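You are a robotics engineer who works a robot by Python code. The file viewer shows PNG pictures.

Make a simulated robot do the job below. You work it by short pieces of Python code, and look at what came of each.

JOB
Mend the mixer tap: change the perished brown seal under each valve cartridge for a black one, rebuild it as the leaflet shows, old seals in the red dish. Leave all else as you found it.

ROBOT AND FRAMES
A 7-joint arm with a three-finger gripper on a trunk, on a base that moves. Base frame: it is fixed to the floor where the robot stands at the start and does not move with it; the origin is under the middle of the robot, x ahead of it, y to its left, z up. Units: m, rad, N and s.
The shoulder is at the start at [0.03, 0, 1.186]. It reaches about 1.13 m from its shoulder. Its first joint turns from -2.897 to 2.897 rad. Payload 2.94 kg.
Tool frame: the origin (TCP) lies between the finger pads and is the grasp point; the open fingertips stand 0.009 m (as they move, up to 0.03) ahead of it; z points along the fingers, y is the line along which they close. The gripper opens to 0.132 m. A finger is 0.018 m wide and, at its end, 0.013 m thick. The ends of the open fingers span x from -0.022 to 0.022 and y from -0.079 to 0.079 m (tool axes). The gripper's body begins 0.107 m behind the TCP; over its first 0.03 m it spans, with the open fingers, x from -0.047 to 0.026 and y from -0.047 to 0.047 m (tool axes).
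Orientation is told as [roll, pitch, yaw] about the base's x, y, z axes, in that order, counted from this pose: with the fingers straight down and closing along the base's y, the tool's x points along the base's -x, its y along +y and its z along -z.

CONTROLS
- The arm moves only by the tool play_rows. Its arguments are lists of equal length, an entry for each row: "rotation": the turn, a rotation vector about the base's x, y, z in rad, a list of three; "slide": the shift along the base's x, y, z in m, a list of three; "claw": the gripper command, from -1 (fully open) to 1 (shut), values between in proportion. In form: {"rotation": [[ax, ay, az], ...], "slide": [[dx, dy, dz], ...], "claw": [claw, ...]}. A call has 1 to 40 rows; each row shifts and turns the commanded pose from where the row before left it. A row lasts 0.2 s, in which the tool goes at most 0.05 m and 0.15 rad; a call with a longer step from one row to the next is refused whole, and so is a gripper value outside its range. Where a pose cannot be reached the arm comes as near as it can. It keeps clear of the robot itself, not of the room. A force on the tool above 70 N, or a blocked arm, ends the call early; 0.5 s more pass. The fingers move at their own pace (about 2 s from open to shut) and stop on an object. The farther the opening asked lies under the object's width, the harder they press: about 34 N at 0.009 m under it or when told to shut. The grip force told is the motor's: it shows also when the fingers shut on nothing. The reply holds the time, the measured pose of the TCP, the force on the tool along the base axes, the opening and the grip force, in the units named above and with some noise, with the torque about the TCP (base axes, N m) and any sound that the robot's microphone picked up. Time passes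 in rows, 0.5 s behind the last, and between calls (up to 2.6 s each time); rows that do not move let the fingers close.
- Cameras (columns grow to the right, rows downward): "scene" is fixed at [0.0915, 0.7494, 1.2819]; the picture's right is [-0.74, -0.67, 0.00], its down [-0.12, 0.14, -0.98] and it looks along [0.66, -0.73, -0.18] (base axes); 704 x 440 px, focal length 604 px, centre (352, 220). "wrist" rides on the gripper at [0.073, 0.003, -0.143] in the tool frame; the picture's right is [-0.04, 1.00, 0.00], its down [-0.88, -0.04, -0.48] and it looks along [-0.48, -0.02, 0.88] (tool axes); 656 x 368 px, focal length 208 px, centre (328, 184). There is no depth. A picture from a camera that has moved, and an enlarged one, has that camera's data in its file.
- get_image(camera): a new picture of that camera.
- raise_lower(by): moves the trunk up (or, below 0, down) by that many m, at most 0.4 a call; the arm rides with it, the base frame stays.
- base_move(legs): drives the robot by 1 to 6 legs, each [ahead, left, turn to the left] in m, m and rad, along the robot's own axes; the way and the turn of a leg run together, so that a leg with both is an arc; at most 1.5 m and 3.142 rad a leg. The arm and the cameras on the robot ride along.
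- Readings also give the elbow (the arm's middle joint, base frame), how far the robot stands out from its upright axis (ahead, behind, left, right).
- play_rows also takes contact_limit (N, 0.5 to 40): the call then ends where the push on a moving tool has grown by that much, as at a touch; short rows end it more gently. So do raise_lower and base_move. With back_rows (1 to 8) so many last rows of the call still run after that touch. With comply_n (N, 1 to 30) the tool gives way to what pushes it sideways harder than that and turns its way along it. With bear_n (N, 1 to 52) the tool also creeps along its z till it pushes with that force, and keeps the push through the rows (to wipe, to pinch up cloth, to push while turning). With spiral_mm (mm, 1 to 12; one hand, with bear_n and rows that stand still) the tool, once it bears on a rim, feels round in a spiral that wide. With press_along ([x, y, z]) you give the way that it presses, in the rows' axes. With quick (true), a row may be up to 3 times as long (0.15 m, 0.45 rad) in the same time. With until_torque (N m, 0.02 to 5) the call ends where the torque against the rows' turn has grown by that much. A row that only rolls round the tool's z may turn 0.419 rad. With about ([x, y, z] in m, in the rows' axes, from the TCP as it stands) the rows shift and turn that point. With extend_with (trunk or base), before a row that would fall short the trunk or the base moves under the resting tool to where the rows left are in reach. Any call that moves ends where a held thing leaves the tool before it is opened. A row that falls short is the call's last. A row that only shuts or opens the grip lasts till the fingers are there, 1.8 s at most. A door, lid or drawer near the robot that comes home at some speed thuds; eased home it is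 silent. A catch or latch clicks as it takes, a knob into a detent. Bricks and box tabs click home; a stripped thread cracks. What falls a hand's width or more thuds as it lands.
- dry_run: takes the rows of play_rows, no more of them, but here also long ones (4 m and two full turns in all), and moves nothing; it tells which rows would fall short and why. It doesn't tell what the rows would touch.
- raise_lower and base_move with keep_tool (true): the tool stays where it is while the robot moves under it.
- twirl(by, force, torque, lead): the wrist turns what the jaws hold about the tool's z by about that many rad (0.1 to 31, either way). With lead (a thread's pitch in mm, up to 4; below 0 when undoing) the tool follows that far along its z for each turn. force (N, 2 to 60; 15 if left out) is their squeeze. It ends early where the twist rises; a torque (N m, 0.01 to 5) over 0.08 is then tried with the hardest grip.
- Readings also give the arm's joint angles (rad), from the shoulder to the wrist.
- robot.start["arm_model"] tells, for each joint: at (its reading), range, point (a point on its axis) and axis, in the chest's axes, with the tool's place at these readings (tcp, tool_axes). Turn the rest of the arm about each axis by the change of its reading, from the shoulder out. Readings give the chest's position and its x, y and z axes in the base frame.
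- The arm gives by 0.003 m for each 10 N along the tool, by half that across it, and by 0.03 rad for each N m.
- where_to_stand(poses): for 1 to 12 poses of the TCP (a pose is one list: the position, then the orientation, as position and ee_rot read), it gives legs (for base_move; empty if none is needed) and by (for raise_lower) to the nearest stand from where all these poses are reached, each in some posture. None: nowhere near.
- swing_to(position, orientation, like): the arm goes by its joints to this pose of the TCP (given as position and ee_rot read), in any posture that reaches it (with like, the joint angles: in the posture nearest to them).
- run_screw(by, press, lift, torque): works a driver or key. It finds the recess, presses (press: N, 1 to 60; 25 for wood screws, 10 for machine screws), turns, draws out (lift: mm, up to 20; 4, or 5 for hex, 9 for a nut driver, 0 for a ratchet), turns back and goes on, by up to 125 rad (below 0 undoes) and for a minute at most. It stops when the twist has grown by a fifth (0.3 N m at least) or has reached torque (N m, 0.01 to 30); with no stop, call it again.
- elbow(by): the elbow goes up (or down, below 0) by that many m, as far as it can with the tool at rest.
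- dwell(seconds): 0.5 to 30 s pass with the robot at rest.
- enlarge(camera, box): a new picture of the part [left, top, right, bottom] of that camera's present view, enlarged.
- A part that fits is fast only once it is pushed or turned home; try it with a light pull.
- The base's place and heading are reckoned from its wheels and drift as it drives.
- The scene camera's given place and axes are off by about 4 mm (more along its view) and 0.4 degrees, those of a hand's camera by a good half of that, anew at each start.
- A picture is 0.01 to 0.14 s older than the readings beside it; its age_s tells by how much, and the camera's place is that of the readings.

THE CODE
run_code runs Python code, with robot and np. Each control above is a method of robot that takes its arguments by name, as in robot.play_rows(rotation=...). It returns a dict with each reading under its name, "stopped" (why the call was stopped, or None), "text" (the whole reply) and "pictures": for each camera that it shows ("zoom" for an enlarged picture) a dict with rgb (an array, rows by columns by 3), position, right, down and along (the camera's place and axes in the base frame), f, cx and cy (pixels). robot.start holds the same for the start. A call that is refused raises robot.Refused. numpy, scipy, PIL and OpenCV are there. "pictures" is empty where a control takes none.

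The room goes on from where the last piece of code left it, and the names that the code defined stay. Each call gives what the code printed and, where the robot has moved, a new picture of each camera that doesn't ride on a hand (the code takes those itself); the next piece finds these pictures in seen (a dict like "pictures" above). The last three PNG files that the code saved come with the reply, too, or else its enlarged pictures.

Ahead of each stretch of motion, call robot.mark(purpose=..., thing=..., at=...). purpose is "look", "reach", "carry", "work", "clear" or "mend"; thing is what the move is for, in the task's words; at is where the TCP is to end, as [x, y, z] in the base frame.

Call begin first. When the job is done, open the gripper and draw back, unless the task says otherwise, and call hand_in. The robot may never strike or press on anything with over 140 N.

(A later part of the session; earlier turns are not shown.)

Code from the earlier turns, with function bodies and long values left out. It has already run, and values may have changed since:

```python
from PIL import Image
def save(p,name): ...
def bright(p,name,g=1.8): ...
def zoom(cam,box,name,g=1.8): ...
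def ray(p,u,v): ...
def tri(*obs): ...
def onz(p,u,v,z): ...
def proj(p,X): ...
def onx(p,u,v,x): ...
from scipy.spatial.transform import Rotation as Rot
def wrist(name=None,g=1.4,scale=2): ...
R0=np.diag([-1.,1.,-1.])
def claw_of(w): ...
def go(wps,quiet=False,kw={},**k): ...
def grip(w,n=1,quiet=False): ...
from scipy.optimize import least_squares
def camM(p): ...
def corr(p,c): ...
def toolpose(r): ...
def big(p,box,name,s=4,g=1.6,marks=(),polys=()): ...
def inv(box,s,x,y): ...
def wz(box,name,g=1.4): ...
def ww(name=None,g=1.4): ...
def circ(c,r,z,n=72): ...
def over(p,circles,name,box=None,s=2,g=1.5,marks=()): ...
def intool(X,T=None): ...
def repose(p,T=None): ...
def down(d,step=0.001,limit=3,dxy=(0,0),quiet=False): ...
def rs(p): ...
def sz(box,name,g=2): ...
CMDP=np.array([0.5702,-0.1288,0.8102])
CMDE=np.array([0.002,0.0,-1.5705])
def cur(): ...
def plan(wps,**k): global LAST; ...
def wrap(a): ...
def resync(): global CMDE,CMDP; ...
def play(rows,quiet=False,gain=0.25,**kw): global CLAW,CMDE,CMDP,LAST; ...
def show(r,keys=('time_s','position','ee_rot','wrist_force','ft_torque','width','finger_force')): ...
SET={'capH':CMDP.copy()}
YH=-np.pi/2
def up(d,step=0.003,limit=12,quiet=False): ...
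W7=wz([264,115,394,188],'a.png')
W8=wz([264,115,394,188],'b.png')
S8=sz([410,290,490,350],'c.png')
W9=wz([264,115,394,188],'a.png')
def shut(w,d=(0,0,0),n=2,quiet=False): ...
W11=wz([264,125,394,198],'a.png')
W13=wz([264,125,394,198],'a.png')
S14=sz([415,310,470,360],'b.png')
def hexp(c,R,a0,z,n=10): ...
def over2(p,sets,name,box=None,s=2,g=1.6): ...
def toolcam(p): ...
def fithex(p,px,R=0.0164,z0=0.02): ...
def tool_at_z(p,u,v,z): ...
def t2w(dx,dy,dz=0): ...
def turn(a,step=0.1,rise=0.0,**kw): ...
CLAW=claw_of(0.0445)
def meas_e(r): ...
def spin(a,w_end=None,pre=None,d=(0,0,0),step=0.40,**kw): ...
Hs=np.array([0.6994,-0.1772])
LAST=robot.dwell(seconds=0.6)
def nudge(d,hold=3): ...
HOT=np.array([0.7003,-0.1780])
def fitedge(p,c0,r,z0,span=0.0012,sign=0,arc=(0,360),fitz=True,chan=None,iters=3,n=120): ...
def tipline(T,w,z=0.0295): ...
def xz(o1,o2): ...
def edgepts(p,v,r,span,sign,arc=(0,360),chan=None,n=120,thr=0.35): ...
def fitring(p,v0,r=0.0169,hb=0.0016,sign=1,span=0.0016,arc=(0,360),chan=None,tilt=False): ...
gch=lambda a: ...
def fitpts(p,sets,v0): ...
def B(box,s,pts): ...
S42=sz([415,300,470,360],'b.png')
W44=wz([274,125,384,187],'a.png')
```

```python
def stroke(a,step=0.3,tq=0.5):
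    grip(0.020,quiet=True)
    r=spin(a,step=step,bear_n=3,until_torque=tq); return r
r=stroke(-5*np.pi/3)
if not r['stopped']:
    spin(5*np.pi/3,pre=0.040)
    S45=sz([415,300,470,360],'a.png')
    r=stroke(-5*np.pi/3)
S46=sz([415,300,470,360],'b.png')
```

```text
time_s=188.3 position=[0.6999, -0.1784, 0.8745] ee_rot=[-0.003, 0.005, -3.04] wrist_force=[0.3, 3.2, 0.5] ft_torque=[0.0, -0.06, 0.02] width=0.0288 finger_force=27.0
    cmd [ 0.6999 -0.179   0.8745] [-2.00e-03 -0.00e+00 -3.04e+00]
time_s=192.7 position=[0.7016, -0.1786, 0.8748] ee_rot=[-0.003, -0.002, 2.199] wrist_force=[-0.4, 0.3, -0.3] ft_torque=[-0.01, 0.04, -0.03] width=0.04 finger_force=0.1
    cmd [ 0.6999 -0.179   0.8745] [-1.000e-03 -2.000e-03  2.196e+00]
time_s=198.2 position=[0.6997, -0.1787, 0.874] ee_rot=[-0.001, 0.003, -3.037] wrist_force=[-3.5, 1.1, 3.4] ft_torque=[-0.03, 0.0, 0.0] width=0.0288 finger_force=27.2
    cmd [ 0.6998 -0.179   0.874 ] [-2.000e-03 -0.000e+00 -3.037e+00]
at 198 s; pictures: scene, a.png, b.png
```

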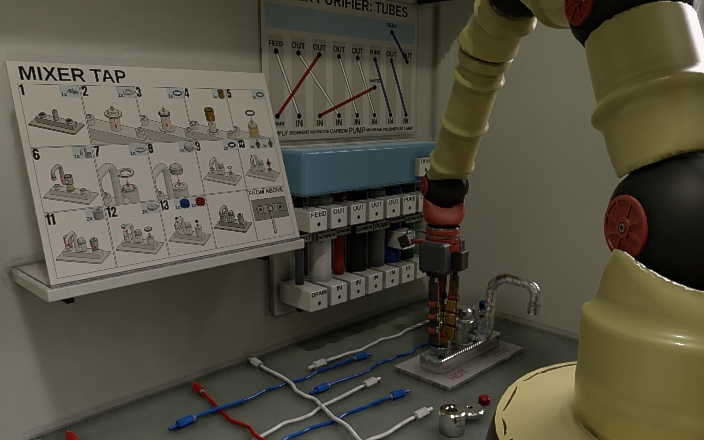

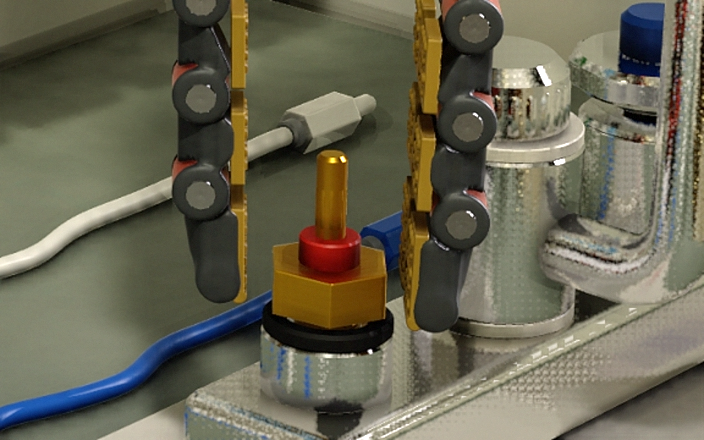

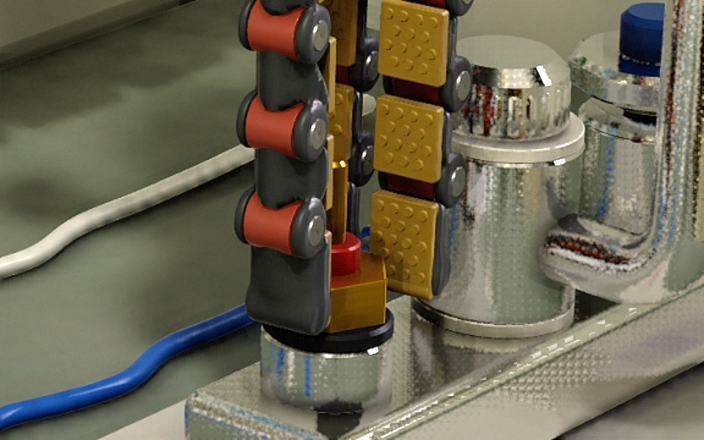

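```python
CMDP[:2]=[0.7003,-0.1788]
spin(4*np.pi/3,pre=0.040)
S47=sz([415,310,470,360],'b.png')
def side(ps,box,name,s=4,g=2.2):
    l,t,r_,b=box; ims=[np.clip(np.asarray(p['rgb'])[t:b,l:r_]*g,0,255).astype('uint8') for p in ps]
    im=Image.fromarray(np.hstack(ims)); im.resize((im.width*s,im.height*s),Image.BICUBIC).save(name)
side([S14,S47],(235,90,410,350),'a.png')
def redrow(p,box):
    l,t,r_,b=box; a=np.asarray(p['rgb'])[t:b,l:r_].astype(float); m=np.clip((a[...,0]-2.2*a[...,1])/(a[...,0]+8),0,1); return m.mean(1)
for p in (S14,S47):
    pr=redrow(p,(291,180,303,260)); k=np.argmax(pr>0.3); print(180+k-1+(0.3-pr[k-1])/(pr[k]-pr[k-1]))
```

```text
time_s=202.8 position=[0.6994, -0.178, 0.8728] ee_rot=[0.0, 0.005, 1.152] wrist_force=[0.0, -0.4, 0.4] ft_torque=[-0.01, 0.02, 0.03] width=0.04 finger_force=0.1
    cmd [ 0.7003 -0.1788  0.874 ] [ 1.000e-03 -2.000e-03  1.152e+00]
193.71542025892668
192.26140680119138
at 203 s; pictures: scene, b.png, a.png
```

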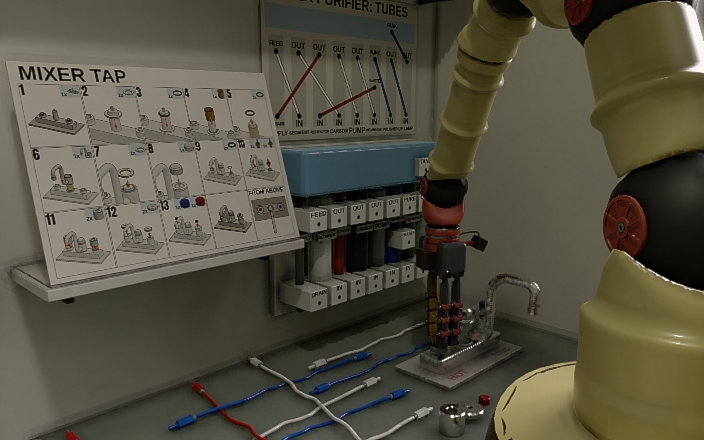

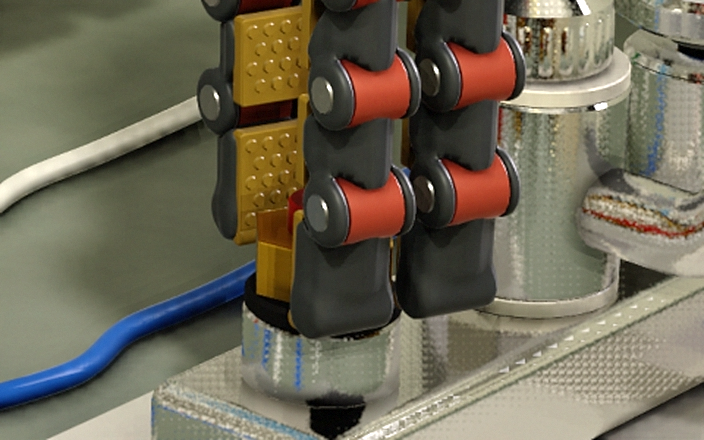

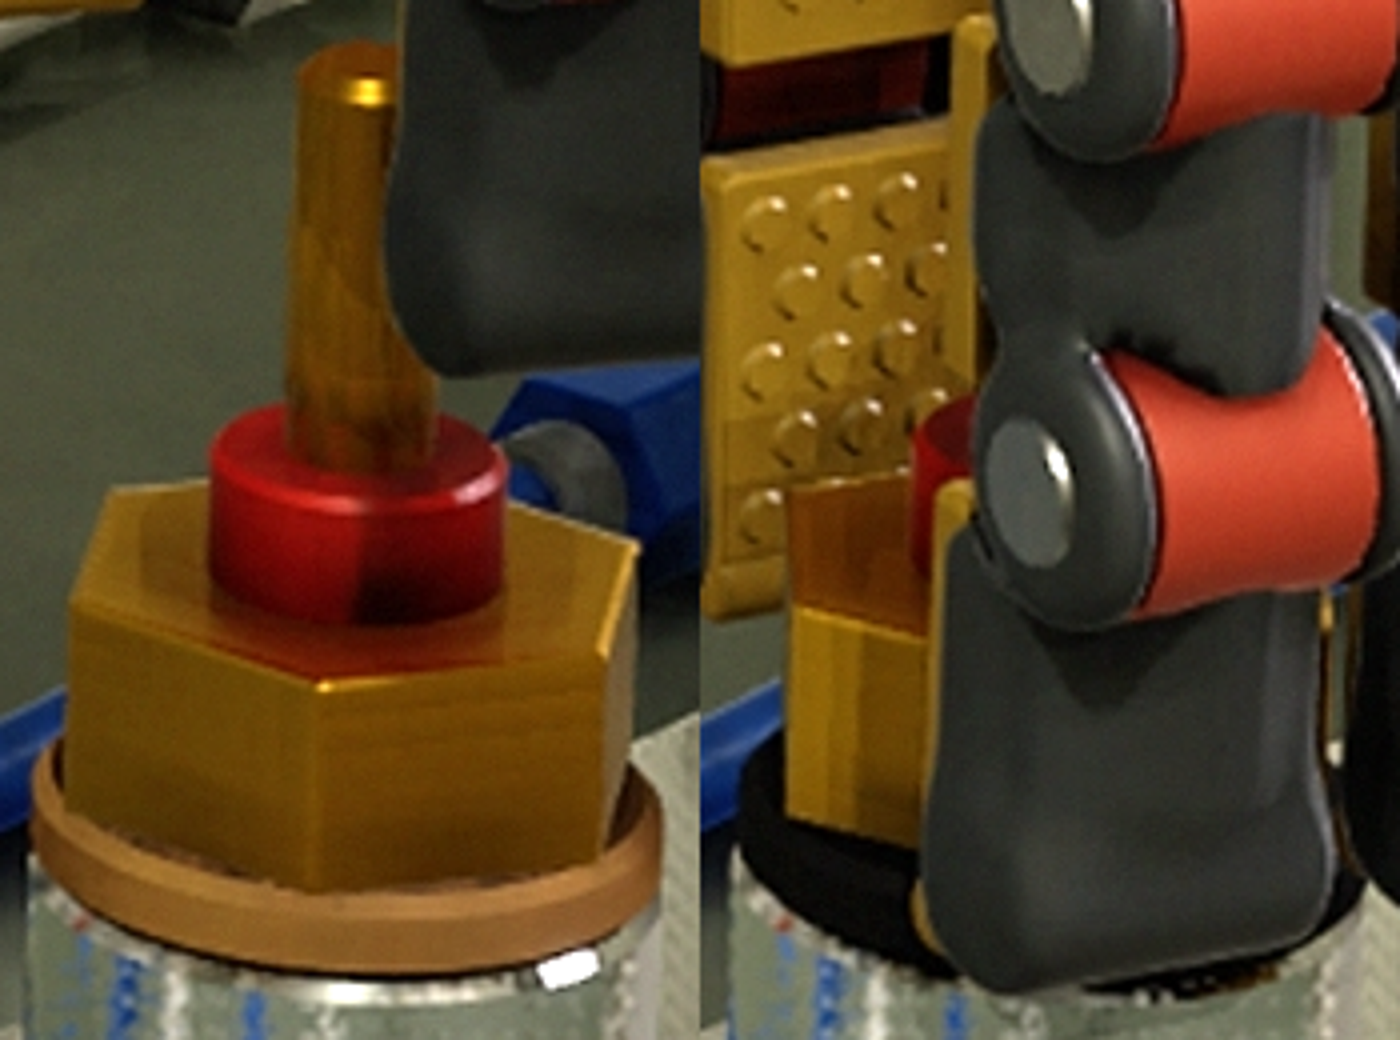

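```python
def tighten(steps,tq=0.4,sink=0.0):
    z=-(Rot.from_euler('xyz',CMDE).as_matrix()@R0)[:,2]; n=len(steps)
    return play(dict(rotation=[(-z*s).tolist() for s in steps],slide=[[0,0,-sink/n]]*n,claw=[CLAW]*n),gain=0,until_torque=tq)
grip(0.018,quiet=True)
tighten([0.1]+[0.2]*6+[0.09]*32,tq=0.4)
S48=sz([415,310,470,360],'b.png')
W48=wz([274,125,384,187],'a.png')
```

```text
time_s=210.6 position=[0.6995, -0.1783, 0.8731] ee_rot=[-0.003, -0.003, -2.194] wrist_force=[-2.3, -0.3, -0.1] ft_torque=[-0.01, -0.02, -0.48] width=0.0288 finger_force=33.1
    ['stopped in row 31: the torque grew by the amount asked; the commanded pose is now the measured one']
    cmd [ 0.7001 -0.1785  0.8737] [-2.000e-03 -0.000e+00 -2.194e+00]
at 211 s; pictures: scene, b.png, a.png
```

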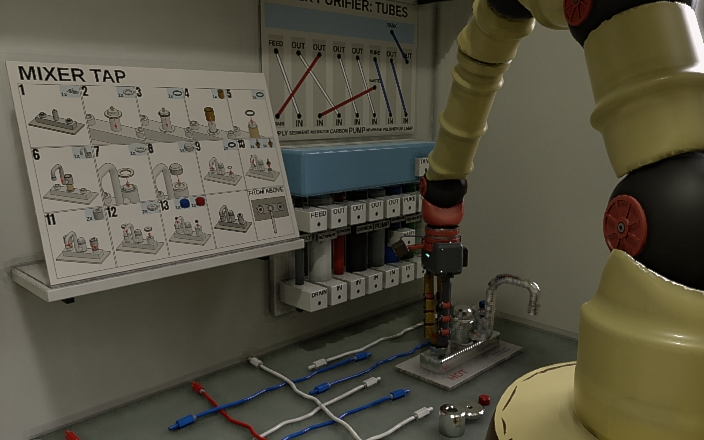

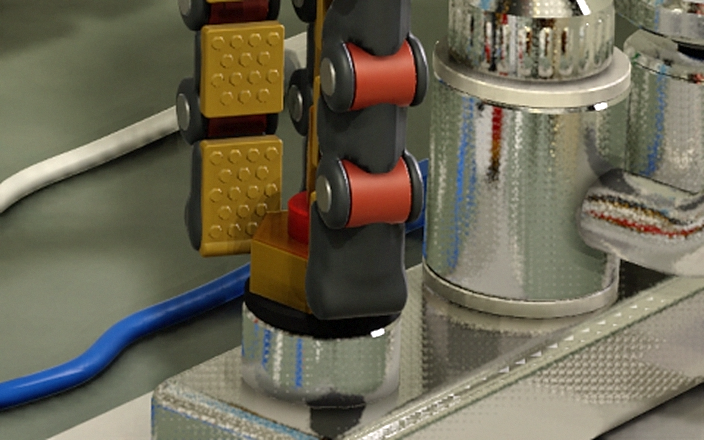

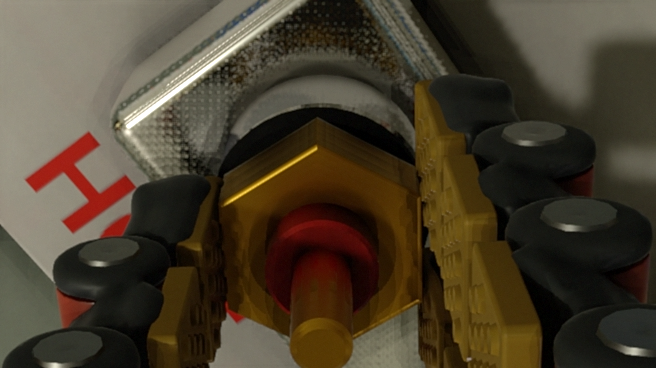

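```python
resync()
robot.mark(purpose='clear',thing='hot valve cartridge',at=[*HOT,0.93])
grip(0.042,quiet=True)
W49=wz([274,125,384,187],'a.png'); big(W49,(130,30,530,368),'a.png',3,1.6)
c=SET['shroudH']
robot.mark(purpose='reach',thing='shroud of the hot valve',at=c.tolist())
go([[*CMDP[:2],0.94],[0.62,-0.08,0.93],[*c[:2],0.89],c],yaw=YH,yaw_span=(0.2,0.7),w=0.056,w_span=(0.2,0.5),v=0.18,rnd=0.025)
W50=wz([264,125,394,198],'b.png')
side([W13,W50],(130,30,530,368),'b.png',2,1.5)
```

```text
time_s=214.3 position=[0.5624, -0.0109, 0.83] ee_rot=[0.003, 0.002, -1.559] wrist_force=[0.4, 0.6, 0.1] ft_torque=[0.0, 0.02, 0.01] width=0.0561 finger_force=0.0
    cmd [ 0.5619 -0.0115  0.8293] [ 1.000e-03  0.000e+00 -1.568e+00]
at 214 s; pictures: scene, a.png, b.png
```

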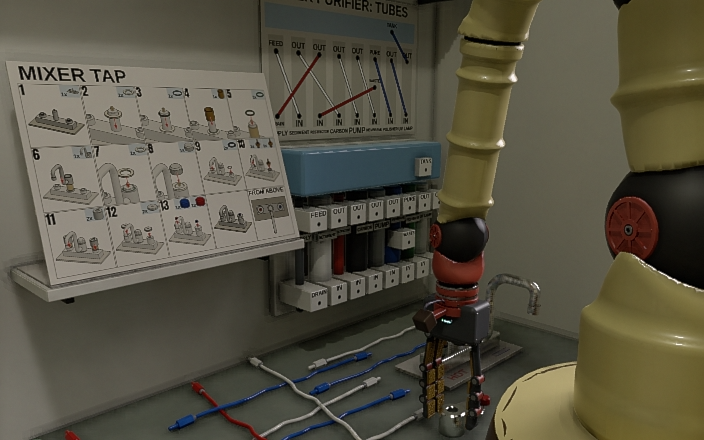

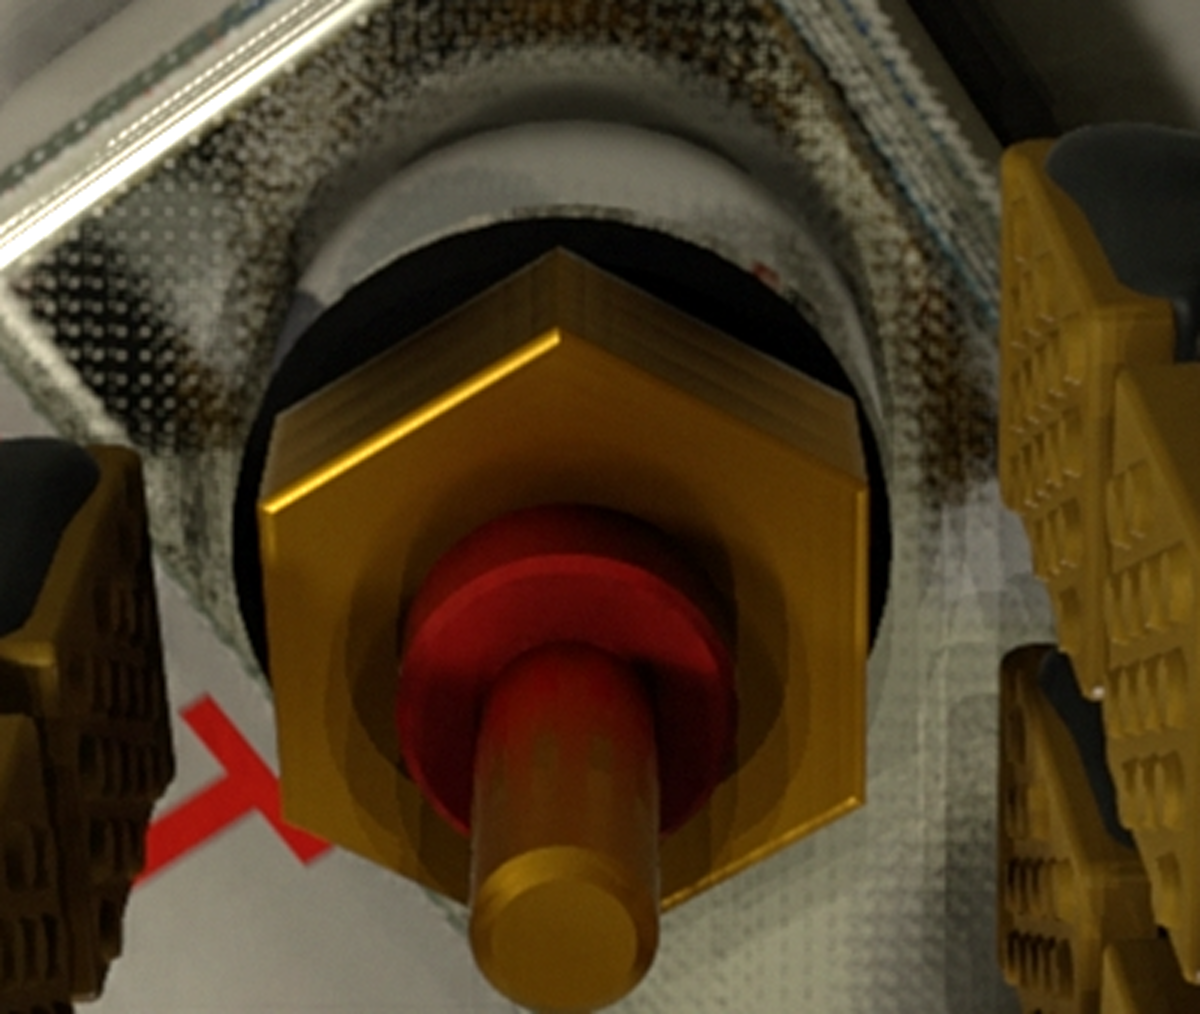

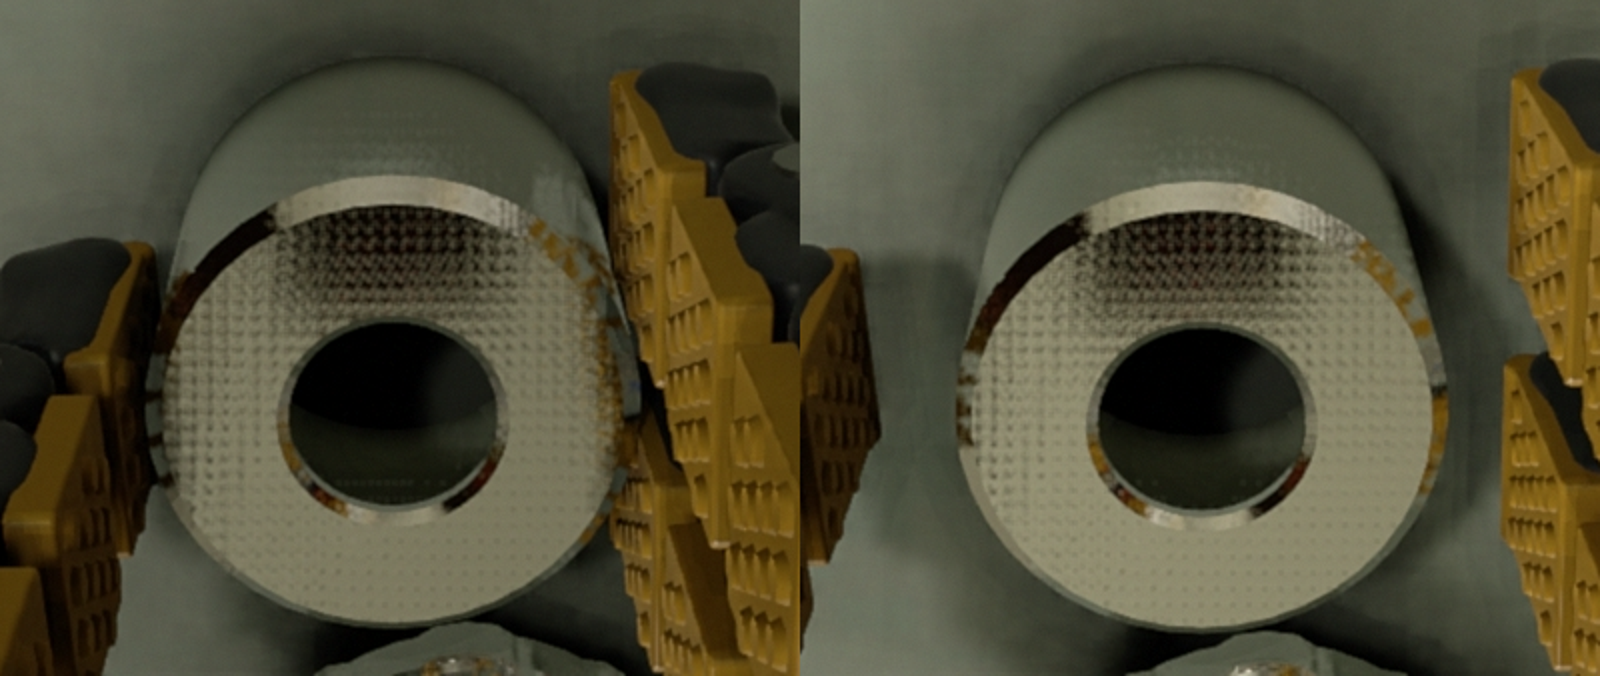

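```python
shut(0.034,t2w(-0.0004,0.0005,0.0003))
robot.mark(purpose='carry',thing='shroud of the hot valve',at=[*HOT,0.869])
HOTm=np.array([0.6999,-0.1773])
go([[*CMDP[:2],0.90],[0.62,-0.08,0.955],[*HOTm,0.965],[*HOTm,0.906]],yaw=YH,v=0.17,rnd=0.022)
W51=wz([274,120,384,182],'a.png'); big(W51,(130,0,530,368),'a.png',3,1.8)
S51=sz([415,305,470,360],'b.png')
```

```text
time_s=215.5 position=[0.5629, -0.0109, 0.8295] ee_rot=[0.003, 0.004, -1.559] wrist_force=[-0.3, -0.1, 0.5] ft_torque=[0.0, 0.04, 0.0] width=0.0405 finger_force=19.3
    ['mean force: [0.15, 0.0, 0.08]']
    cmd [ 0.5624 -0.0119  0.829 ] [ 1.000e-03  0.000e+00 -1.568e+00]
time_s=218.5 position=[0.7006, -0.1786, 0.9057] ee_rot=[0.0, 0.003, -1.568] wrist_force=[0.2, 0.0, -0.6] ft_torque=[-0.02, -0.02, -0.01] width=0.0405 finger_force=18.7
    cmd [ 0.7001 -0.1776  0.9059] [ 0.00e+00  1.00e-03 -1.57e+00]
at 218 s; pictures: scene, a.png, b.png
```

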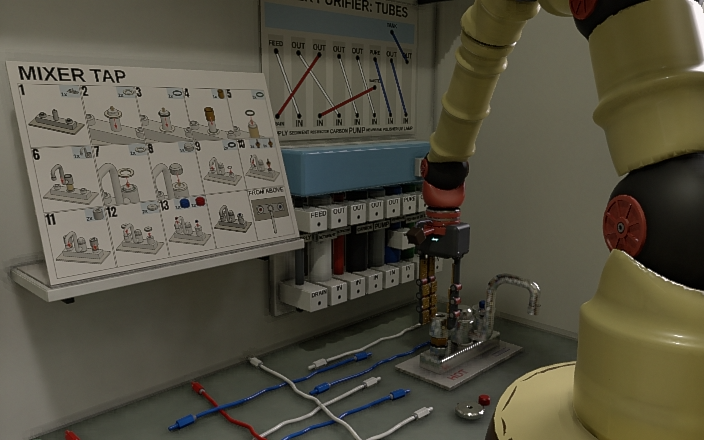

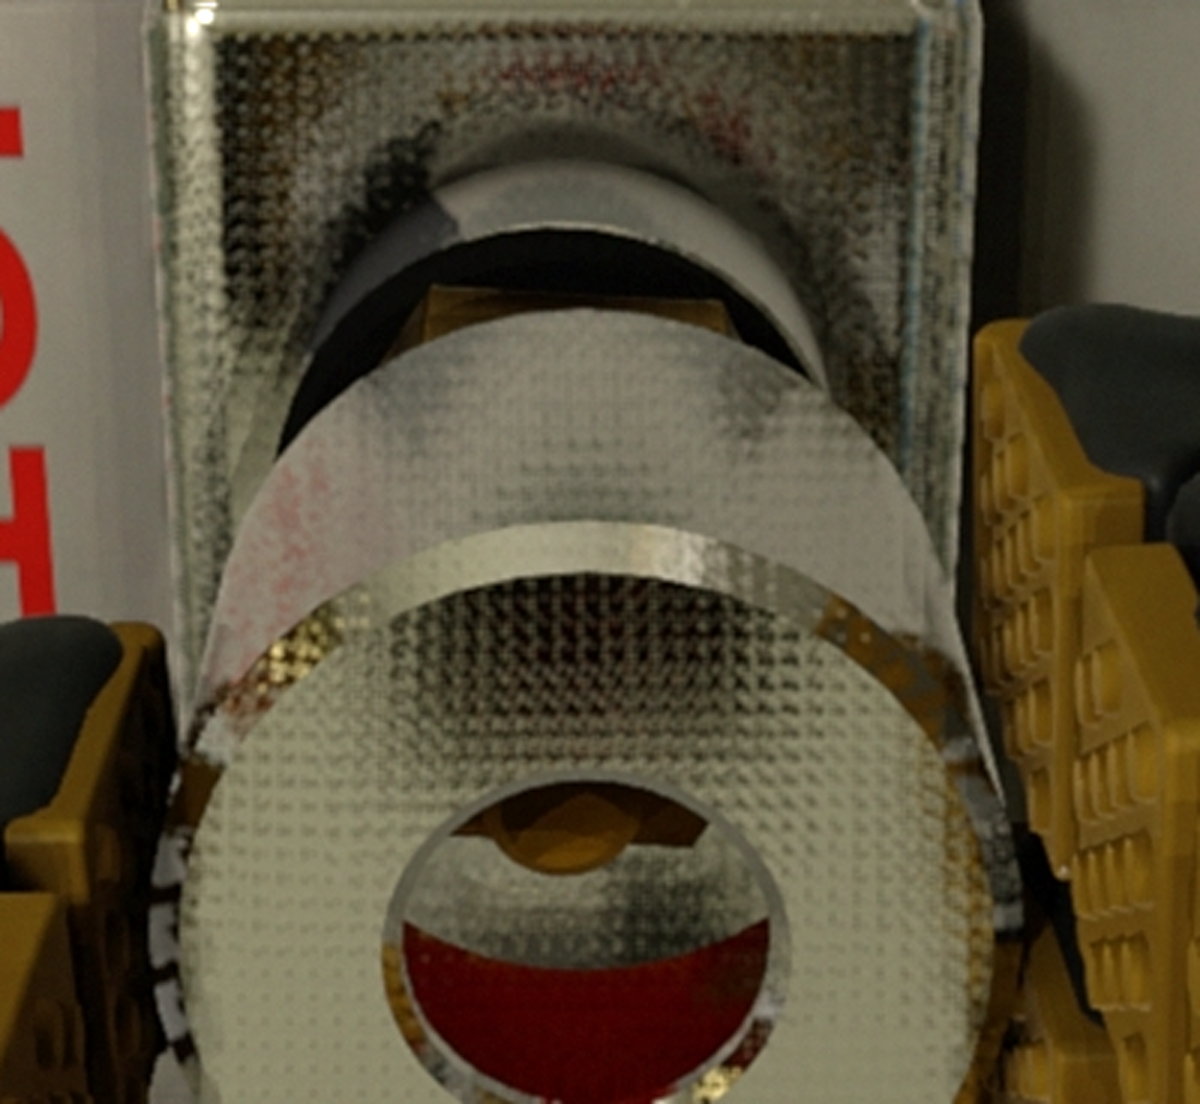

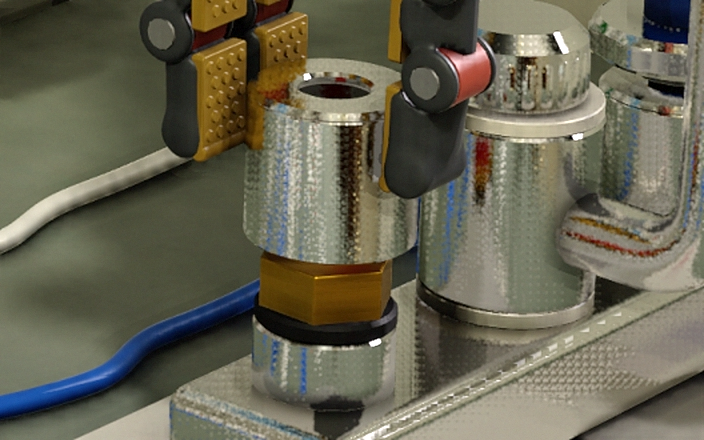

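```python
q=toolcam(W51)
zt=LAST['position'][2]
print('stem',fitpts(W51,[(B((130,0),3,[(495,822),(515,856),(566,875),(615,858),(638,822)]),0.004,0)],[0,0,0.025]), onz(q,130+566/3,875/3,zt-0.8805)+[0.004,0,0])
a,b=onz(q,130+433/3,286/3,zt-0.8405),onz(q,130+721/3,298/3,zt-0.8405); m=(a+b)/2; t=(b-a)[:2]; print('hex edge',np.linalg.norm(t),m[:2]-0.0143*np.array([t[1],-t[0]])/np.linalg.norm(t))
print('shroud top',fitpts(W51,[(B((130,0),3,[(586,571),(400,620),(250,750),(182,950),(780,620),(930,750),(992,940)]),0.019,0)],[0,0,0.011]))
print('shroud foot',fitpts(W51,[(B((130,0),3,[(590,308),(470,328),(370,378),(280,455),(720,330),(820,392),(900,478)]),0.0205,0)],[0,0,0.05]))
print('ring',fitpts(W51,[(B((130,0),3,[(560,227),(450,245),(350,315),(290,410),(670,248),(760,305),(812,375)]),0.0168,0)],[0,0,0.068]))
```

```text
stem (array([-0.00738, -0.00088,  0.04348]), np.float64(0.01)) [ 0.0009 -0.0007  0.0252]
hex edge 0.016459647626847908 [ 0.00085182 -0.00051631]
shroud top (array([-0.00264,  0.00041,  0.01432]), np.float64(0.27))
shroud foot (array([-0.00216,  0.00028,  0.05007]), np.float64(0.21))
ring (array([ 0.00159, -0.00095,  0.0671 ]), np.float64(0.09))
at 218 s; pictures: none, as the robot has not moved
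```

```python
d=t2w(0.0022,-0.0008)
down(0.044,step=0.002,limit=4,dxy=d[:2])
W52=wz([264,125,394,198],'a.png')
S52=sz([415,305,470,360],'b.png')
side([W11,W52],(130,30,530,368),'a.png',2,1.5)
```

```text
time_s=223.0 position=[0.6995, -0.1748, 0.868] ee_rot=[0.0, 0.003, -1.568] wrist_force=[-0.3, 0.2, 0.5] ft_torque=[0.04, -0.01, 0.0] width=0.0405 finger_force=19.1
    ["stopped in row 20: the force on the tool changed by as much as was asked; the commanded pose now lies on the row's line, as far along as the tool got"]
    cmd [ 0.6993 -0.1754  0.868 ] [ 0.00e+00  1.00e-03 -1.57e+00]
at 223 s; pictures: scene, b.png, a.png
```

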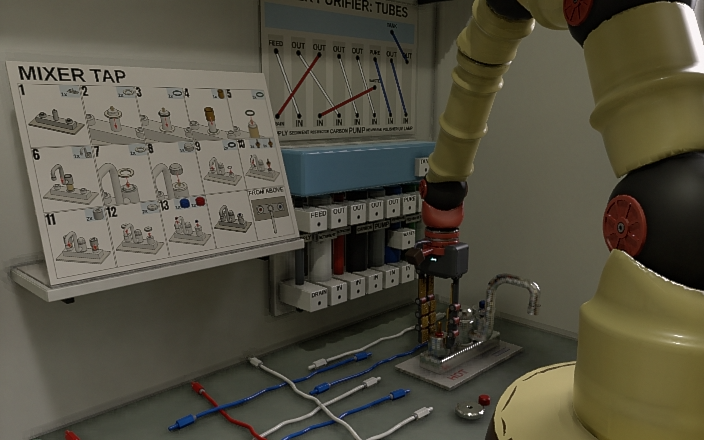

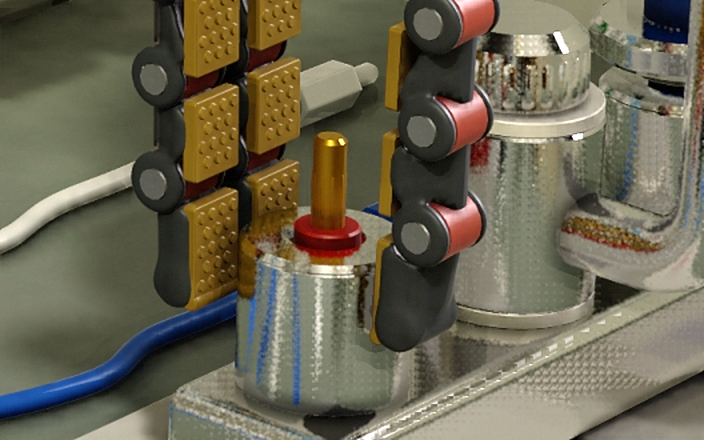

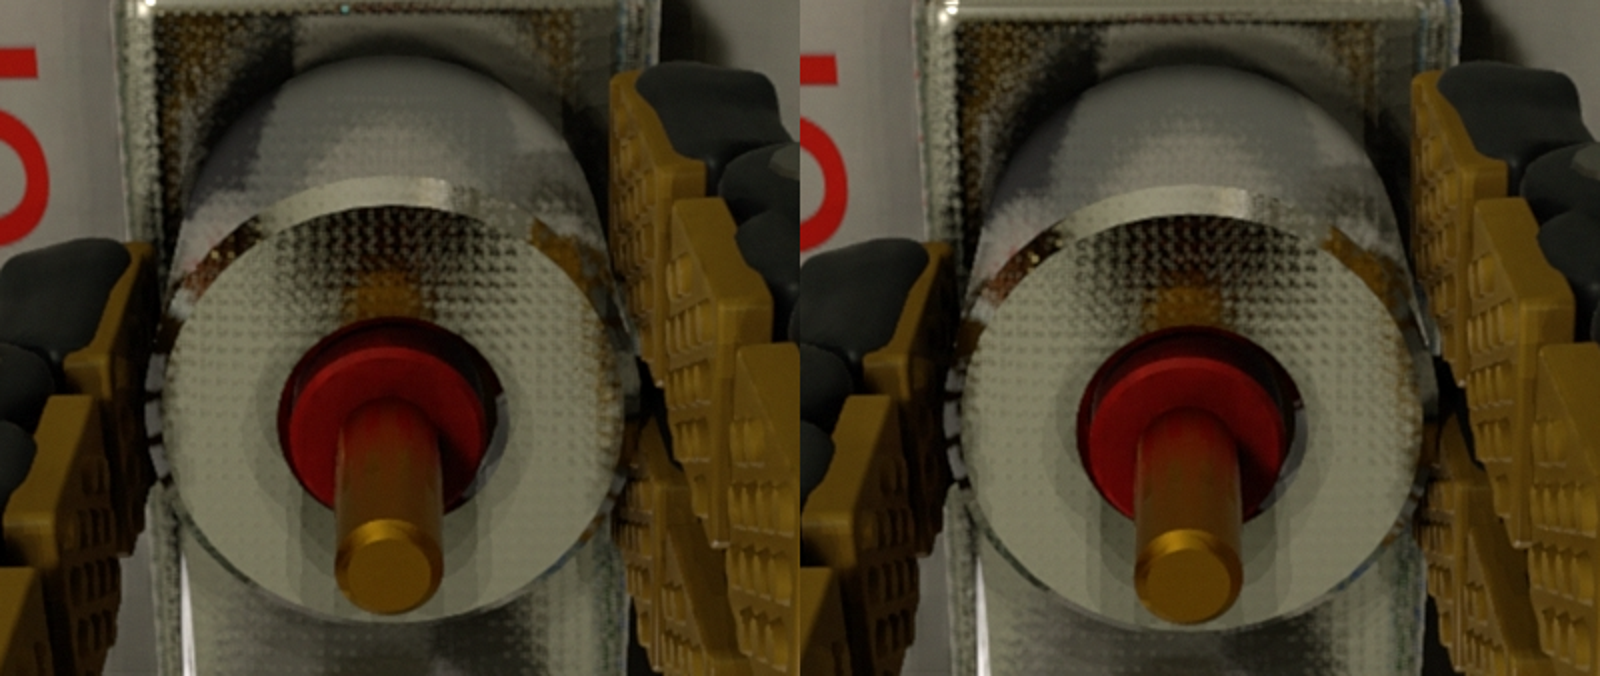

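```python
robot.mark(purpose='clear',thing='shroud of the hot valve',at=[*HOT,0.93])
grip(0.055,quiet=True)
c=SET['handleH']
robot.mark(purpose='reach',thing='handle of the hot valve',at=c.tolist())
go([[*CMDP[:2],0.94],[0.62,-0.115,0.925],[*c[:2],0.875],c+[0,0,-0.0008]],yaw=YH,w=0.058,v=0.18,rnd=0.025)
W53=wz([264,115,394,188],'b.png')
side([W9,W53],(130,30,530,368),'b.png',2,1.5)
def handlefit(p,z0=0.023): return fitedge(p,[0,0],0.0047,z0,span=0.0022,sign=1,fitz=False,iters=4)
print(handlefit(W9),handlefit(W53))
```

```text
time_s=226.6 position=[0.567, -0.0781, 0.8158] ee_rot=[-0.002, 0.003, -1.568] wrist_force=[-0.2, 0.1, 0.7] ft_torque=[-0.01, 0.05, -0.02] width=0.0577 finger_force=0.0
    cmd [ 0.5677 -0.0761  0.8159] [-0.00e+00  1.00e-03 -1.57e+00]
(array([0.00039, 0.00011, 0.00465]), 120, 0.065) (array([0.00179, 0.0007 , 0.00467]), 120, 0.063)
at 227 s; pictures: scene, b.png
```

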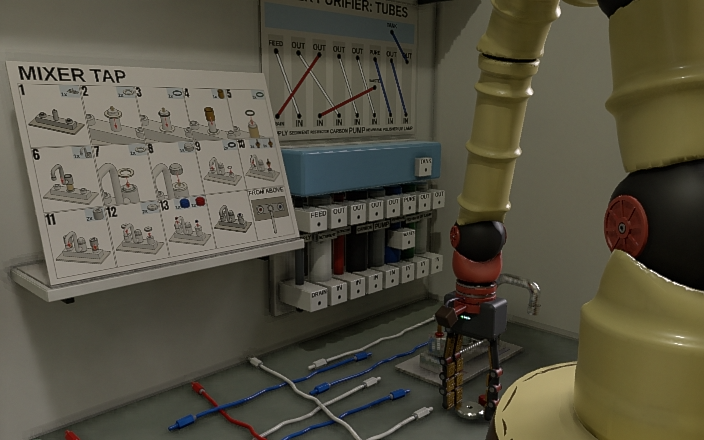

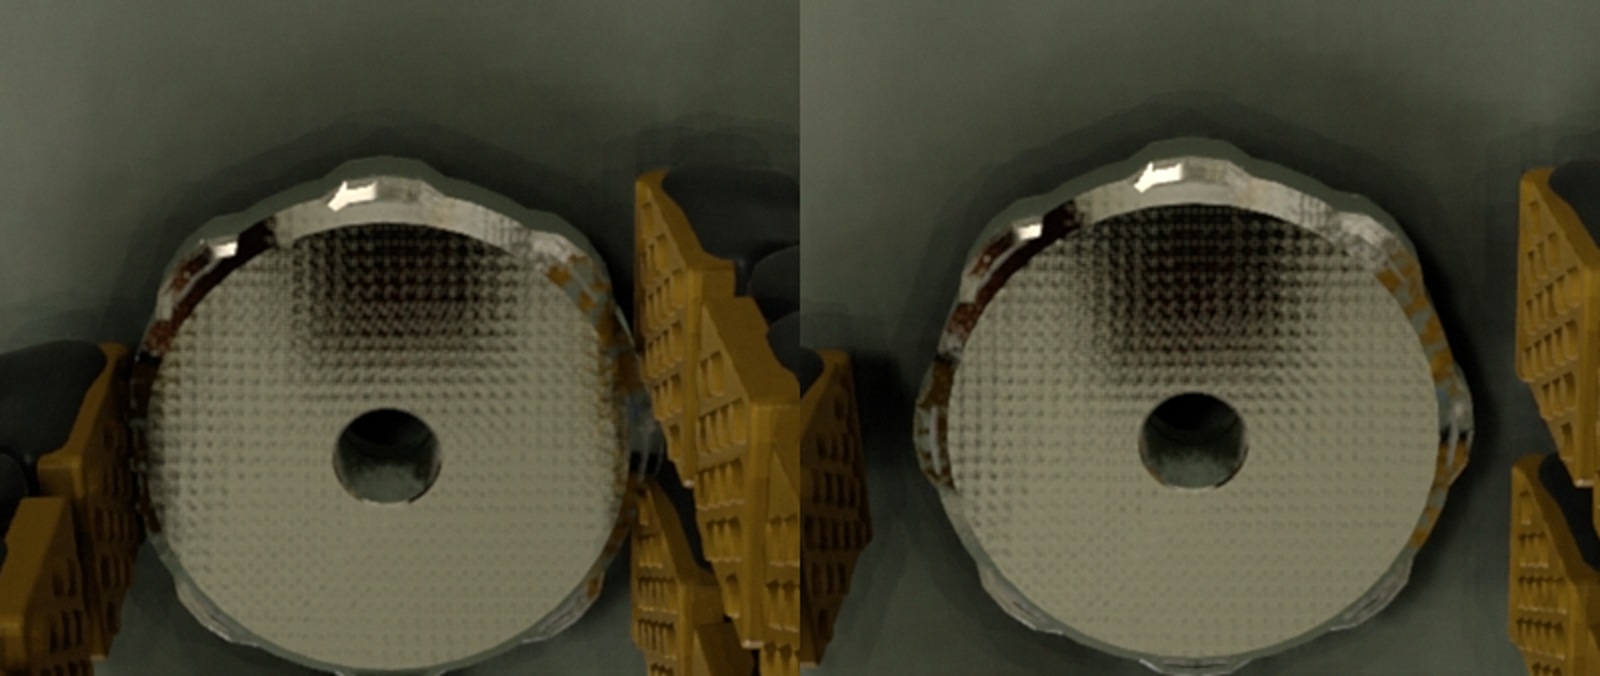

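```python
shut(0.038,t2w(0.0012,0.0004,0.0))
robot.mark(purpose='carry',thing='handle of the hot valve',at=[*HOT,0.897])
HOTm=np.array([0.6996,-0.1770])
go([[*CMDP[:2],0.885],[0.62,-0.115,0.935],[*HOTm,0.947],[*HOTm,0.9235]],yaw=YH,v=0.17,rnd=0.022)
W54=wz([264,115,394,188],'a.png')
side([W8,W54],(130,0,530,368),'a.png',2,1.6)
S54=sz([410,290,490,350],'b.png')
side([S8,S54],(170,130,380,400),'b.png',3,2.2)
print(handlefit(W8),handlefit(W54))
```

```text
time_s=228.1 position=[0.5674, -0.0773, 0.8159] ee_rot=[-0.004, 0.002, -1.568] wrist_force=[0.2, 0.6, 0.4] ft_torque=[-0.02, 0.01, 0.01] width=0.0441 finger_force=19.3
    ['mean force: [0.56, 0.14, 0.0]']
    cmd [ 0.5681 -0.0749  0.816 ] [-1.00e-03  1.00e-03 -1.57e+00]
time_s=230.9 position=[0.7006, -0.1758, 0.9223] ee_rot=[0.001, 0.0, -1.568] wrist_force=[0.7, -0.4, -0.9] ft_torque=[0.02, 0.01, 0.03] width=0.0441 finger_force=19.0
    cmd [ 0.6998 -0.1767  0.9232] [ 0.    0.   -1.57]
(array([0.00069, 0.00013, 0.00449]), 120, 0.071) (array([7.70e-04, 9.00e-05, 4.56e-03]), 120, 0.092)
at 231 s; pictures: scene, a.png, b.png
```

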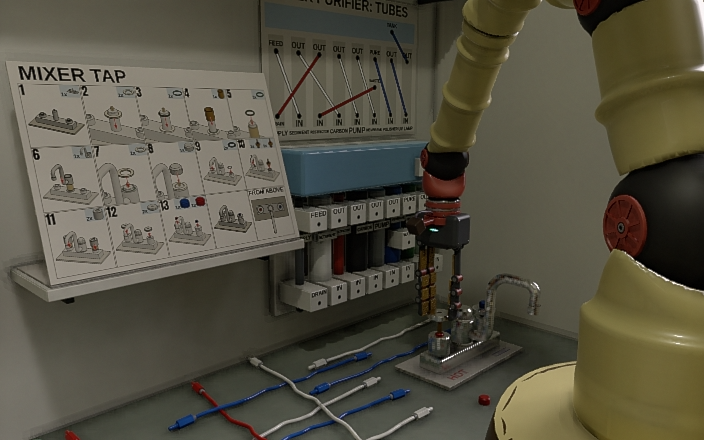

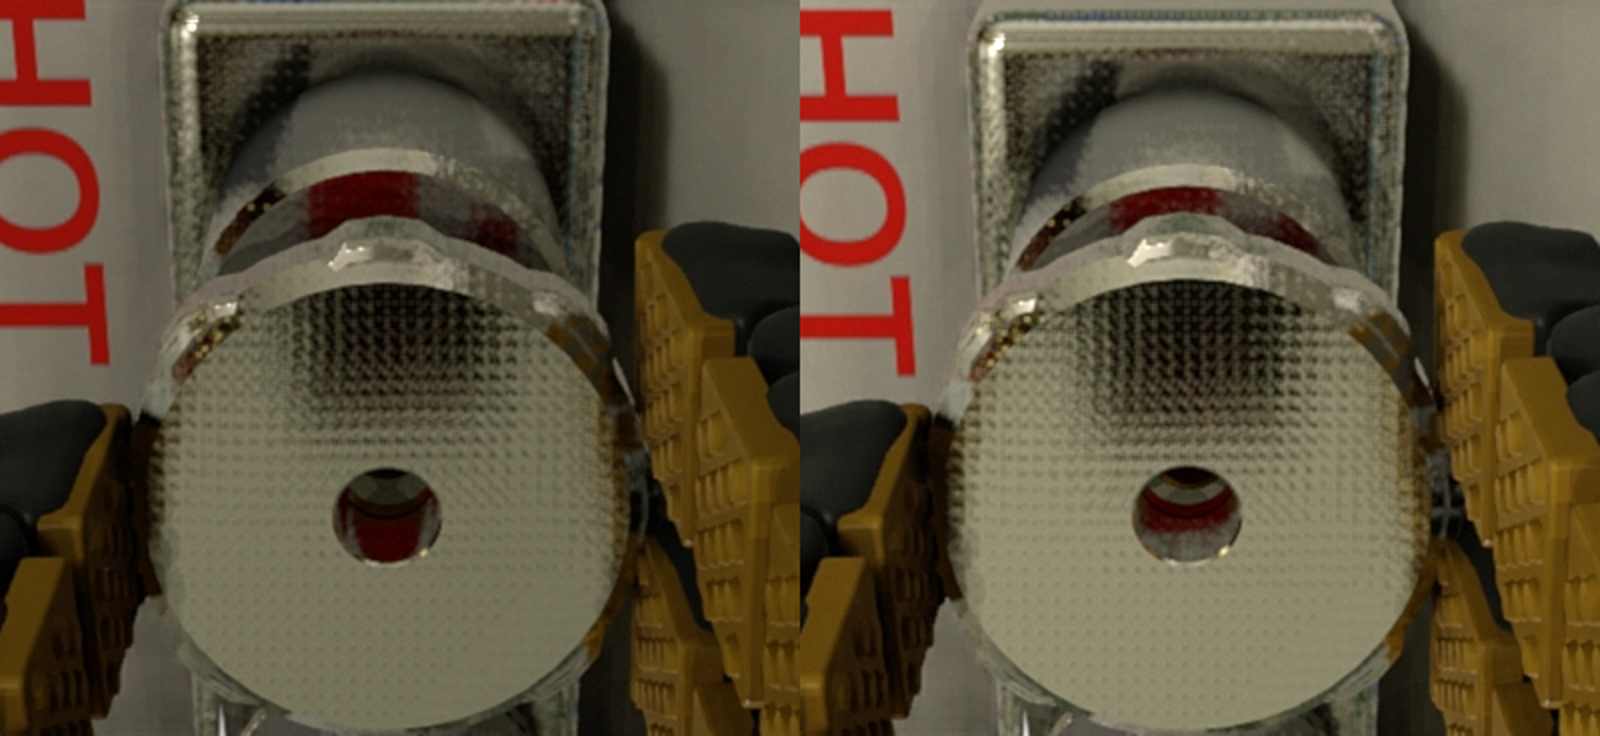

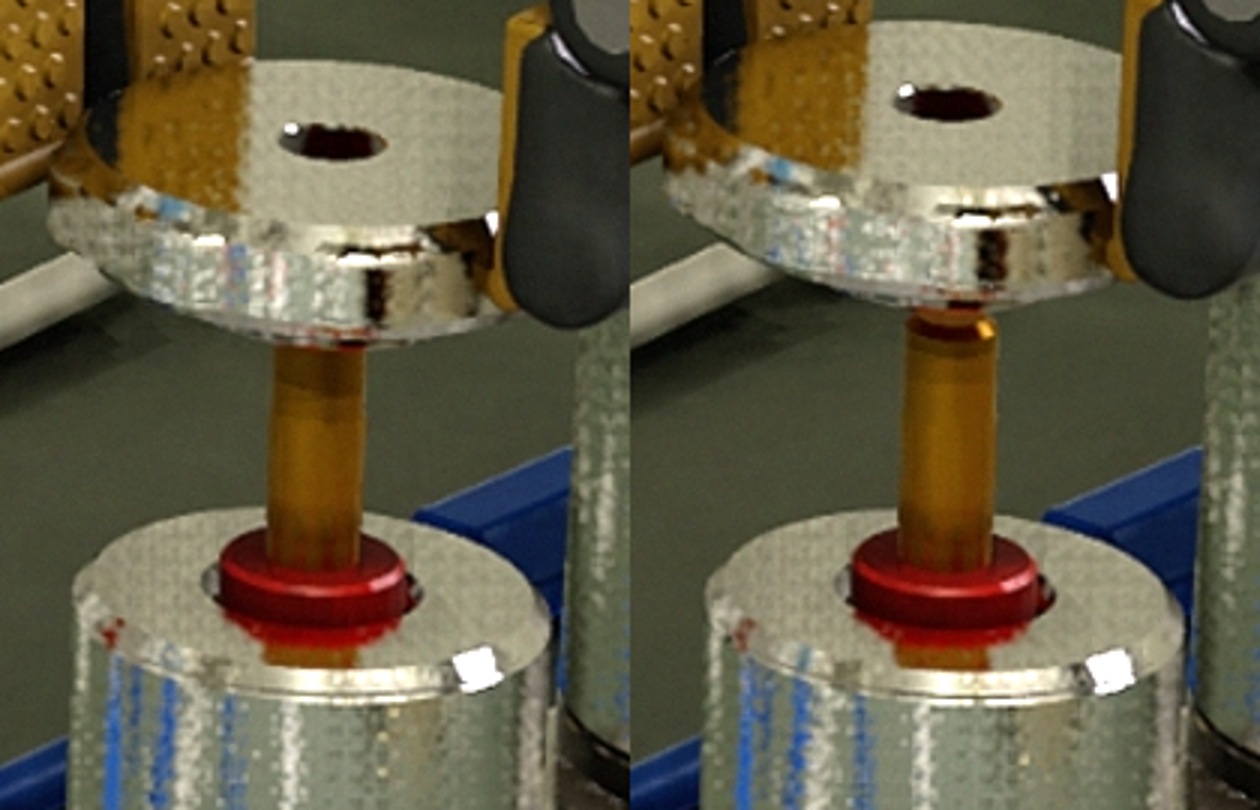

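```python
def shroudfit(p,z,c0=(0,0),arc=(-38,38)):
    pts=edgepts(p,[c0[0],c0[1],z],0.019,0.001,1,arc,n=240); q=toolcam(p); P=np.array([onz(q,*u,z) for u in pts])
    s=least_squares(lambda c:(np.hypot(P[:,0]-c[0],P[:,1]-c[1])-0.019)*1e3,c0,x_scale=1e-3,loss='cauchy',f_scale=0.1); return s.x.round(5),len(pts)
q=toolcam(W54)
for z in (0.0645,0.0655,0.0665): 
    e=onz(q,327.5,93.5,z); print(z,e-[0.019,0,0],shroudfit(W54,z,(e[0]-0.019,0.0005)))
e=onz(toolcam(W8),325,85.5,0.0615); print('W8',e-[0.019,0,0],shroudfit(W8,0.0615,(e[0]-0.019,0)))
print('W52 ref: edge',onz(toolcam(W52),130+(1192-800)/2,30+215/2,0.011)-[0.019,0,0],'stem',onz(toolcam(W52),130+(1189-800)/2,30+583/2,0.011-0.0245))
print('stem far edge through hole',onz(q,130+(1188-800)/2,487/2,0.0655-0.0235)+[0.004,0,0])
```

```text
0.0645 [-0.0009  0.0017  0.0645] (array([-7.5e-04, -2.0e-05]), 50)
0.0655 [-0.0012  0.0017  0.0655] (array([-1.e-03, -3.e-05]), 50)
0.0665 [-0.0014  0.0016  0.0665] (array([-1.26e-03, -3.00e-05]), 50)
W8 [0.0015 0.0013 0.0615] (array([ 0.00157, -0.     ]), 50)
W52 ref: edge [-0.0014  0.0012  0.011 ] stem [-0.001   0.0001 -0.0135]
stem far edge through hole [-0.0006  0.      0.042 ]
at 231 s; pictures: none, as the robot has not moved
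```

```python
d=t2w(-0.0013,-0.0001)
n=20; sl=[[d[0],d[1],-0.0005]]+[[0,0,-0.001]]*4+[[0,0,-0.0018]]*(n-5)
play(dict(rotation=[[0,0,0]]*n,slide=[[float(x) for x in s] for s in sl],claw=[CLAW]*n),contact_limit=4)
W55=wz([264,115,394,188],'a.png')
side([W7,W55],(130,0,530,368),'a.png',2,1.6)
S55=sz([410,290,490,350],'b.png')
```

```text
time_s=235.5 position=[0.6996, -0.1778, 0.8957] ee_rot=[0.001, -0.005, -1.567] wrist_force=[0.3, -2.3, 0.5] ft_torque=[-0.05, -0.01, -0.02] width=0.0441 finger_force=19.8
    ["stopped in row 20: the force on the tool changed by as much as was asked; the commanded pose now lies on the row's line, as far along as the tool got"]
    cmd [ 0.6998 -0.178   0.8957] [ 0.    0.   -1.57]
at 235 s; pictures: scene, a.png, b.png
```

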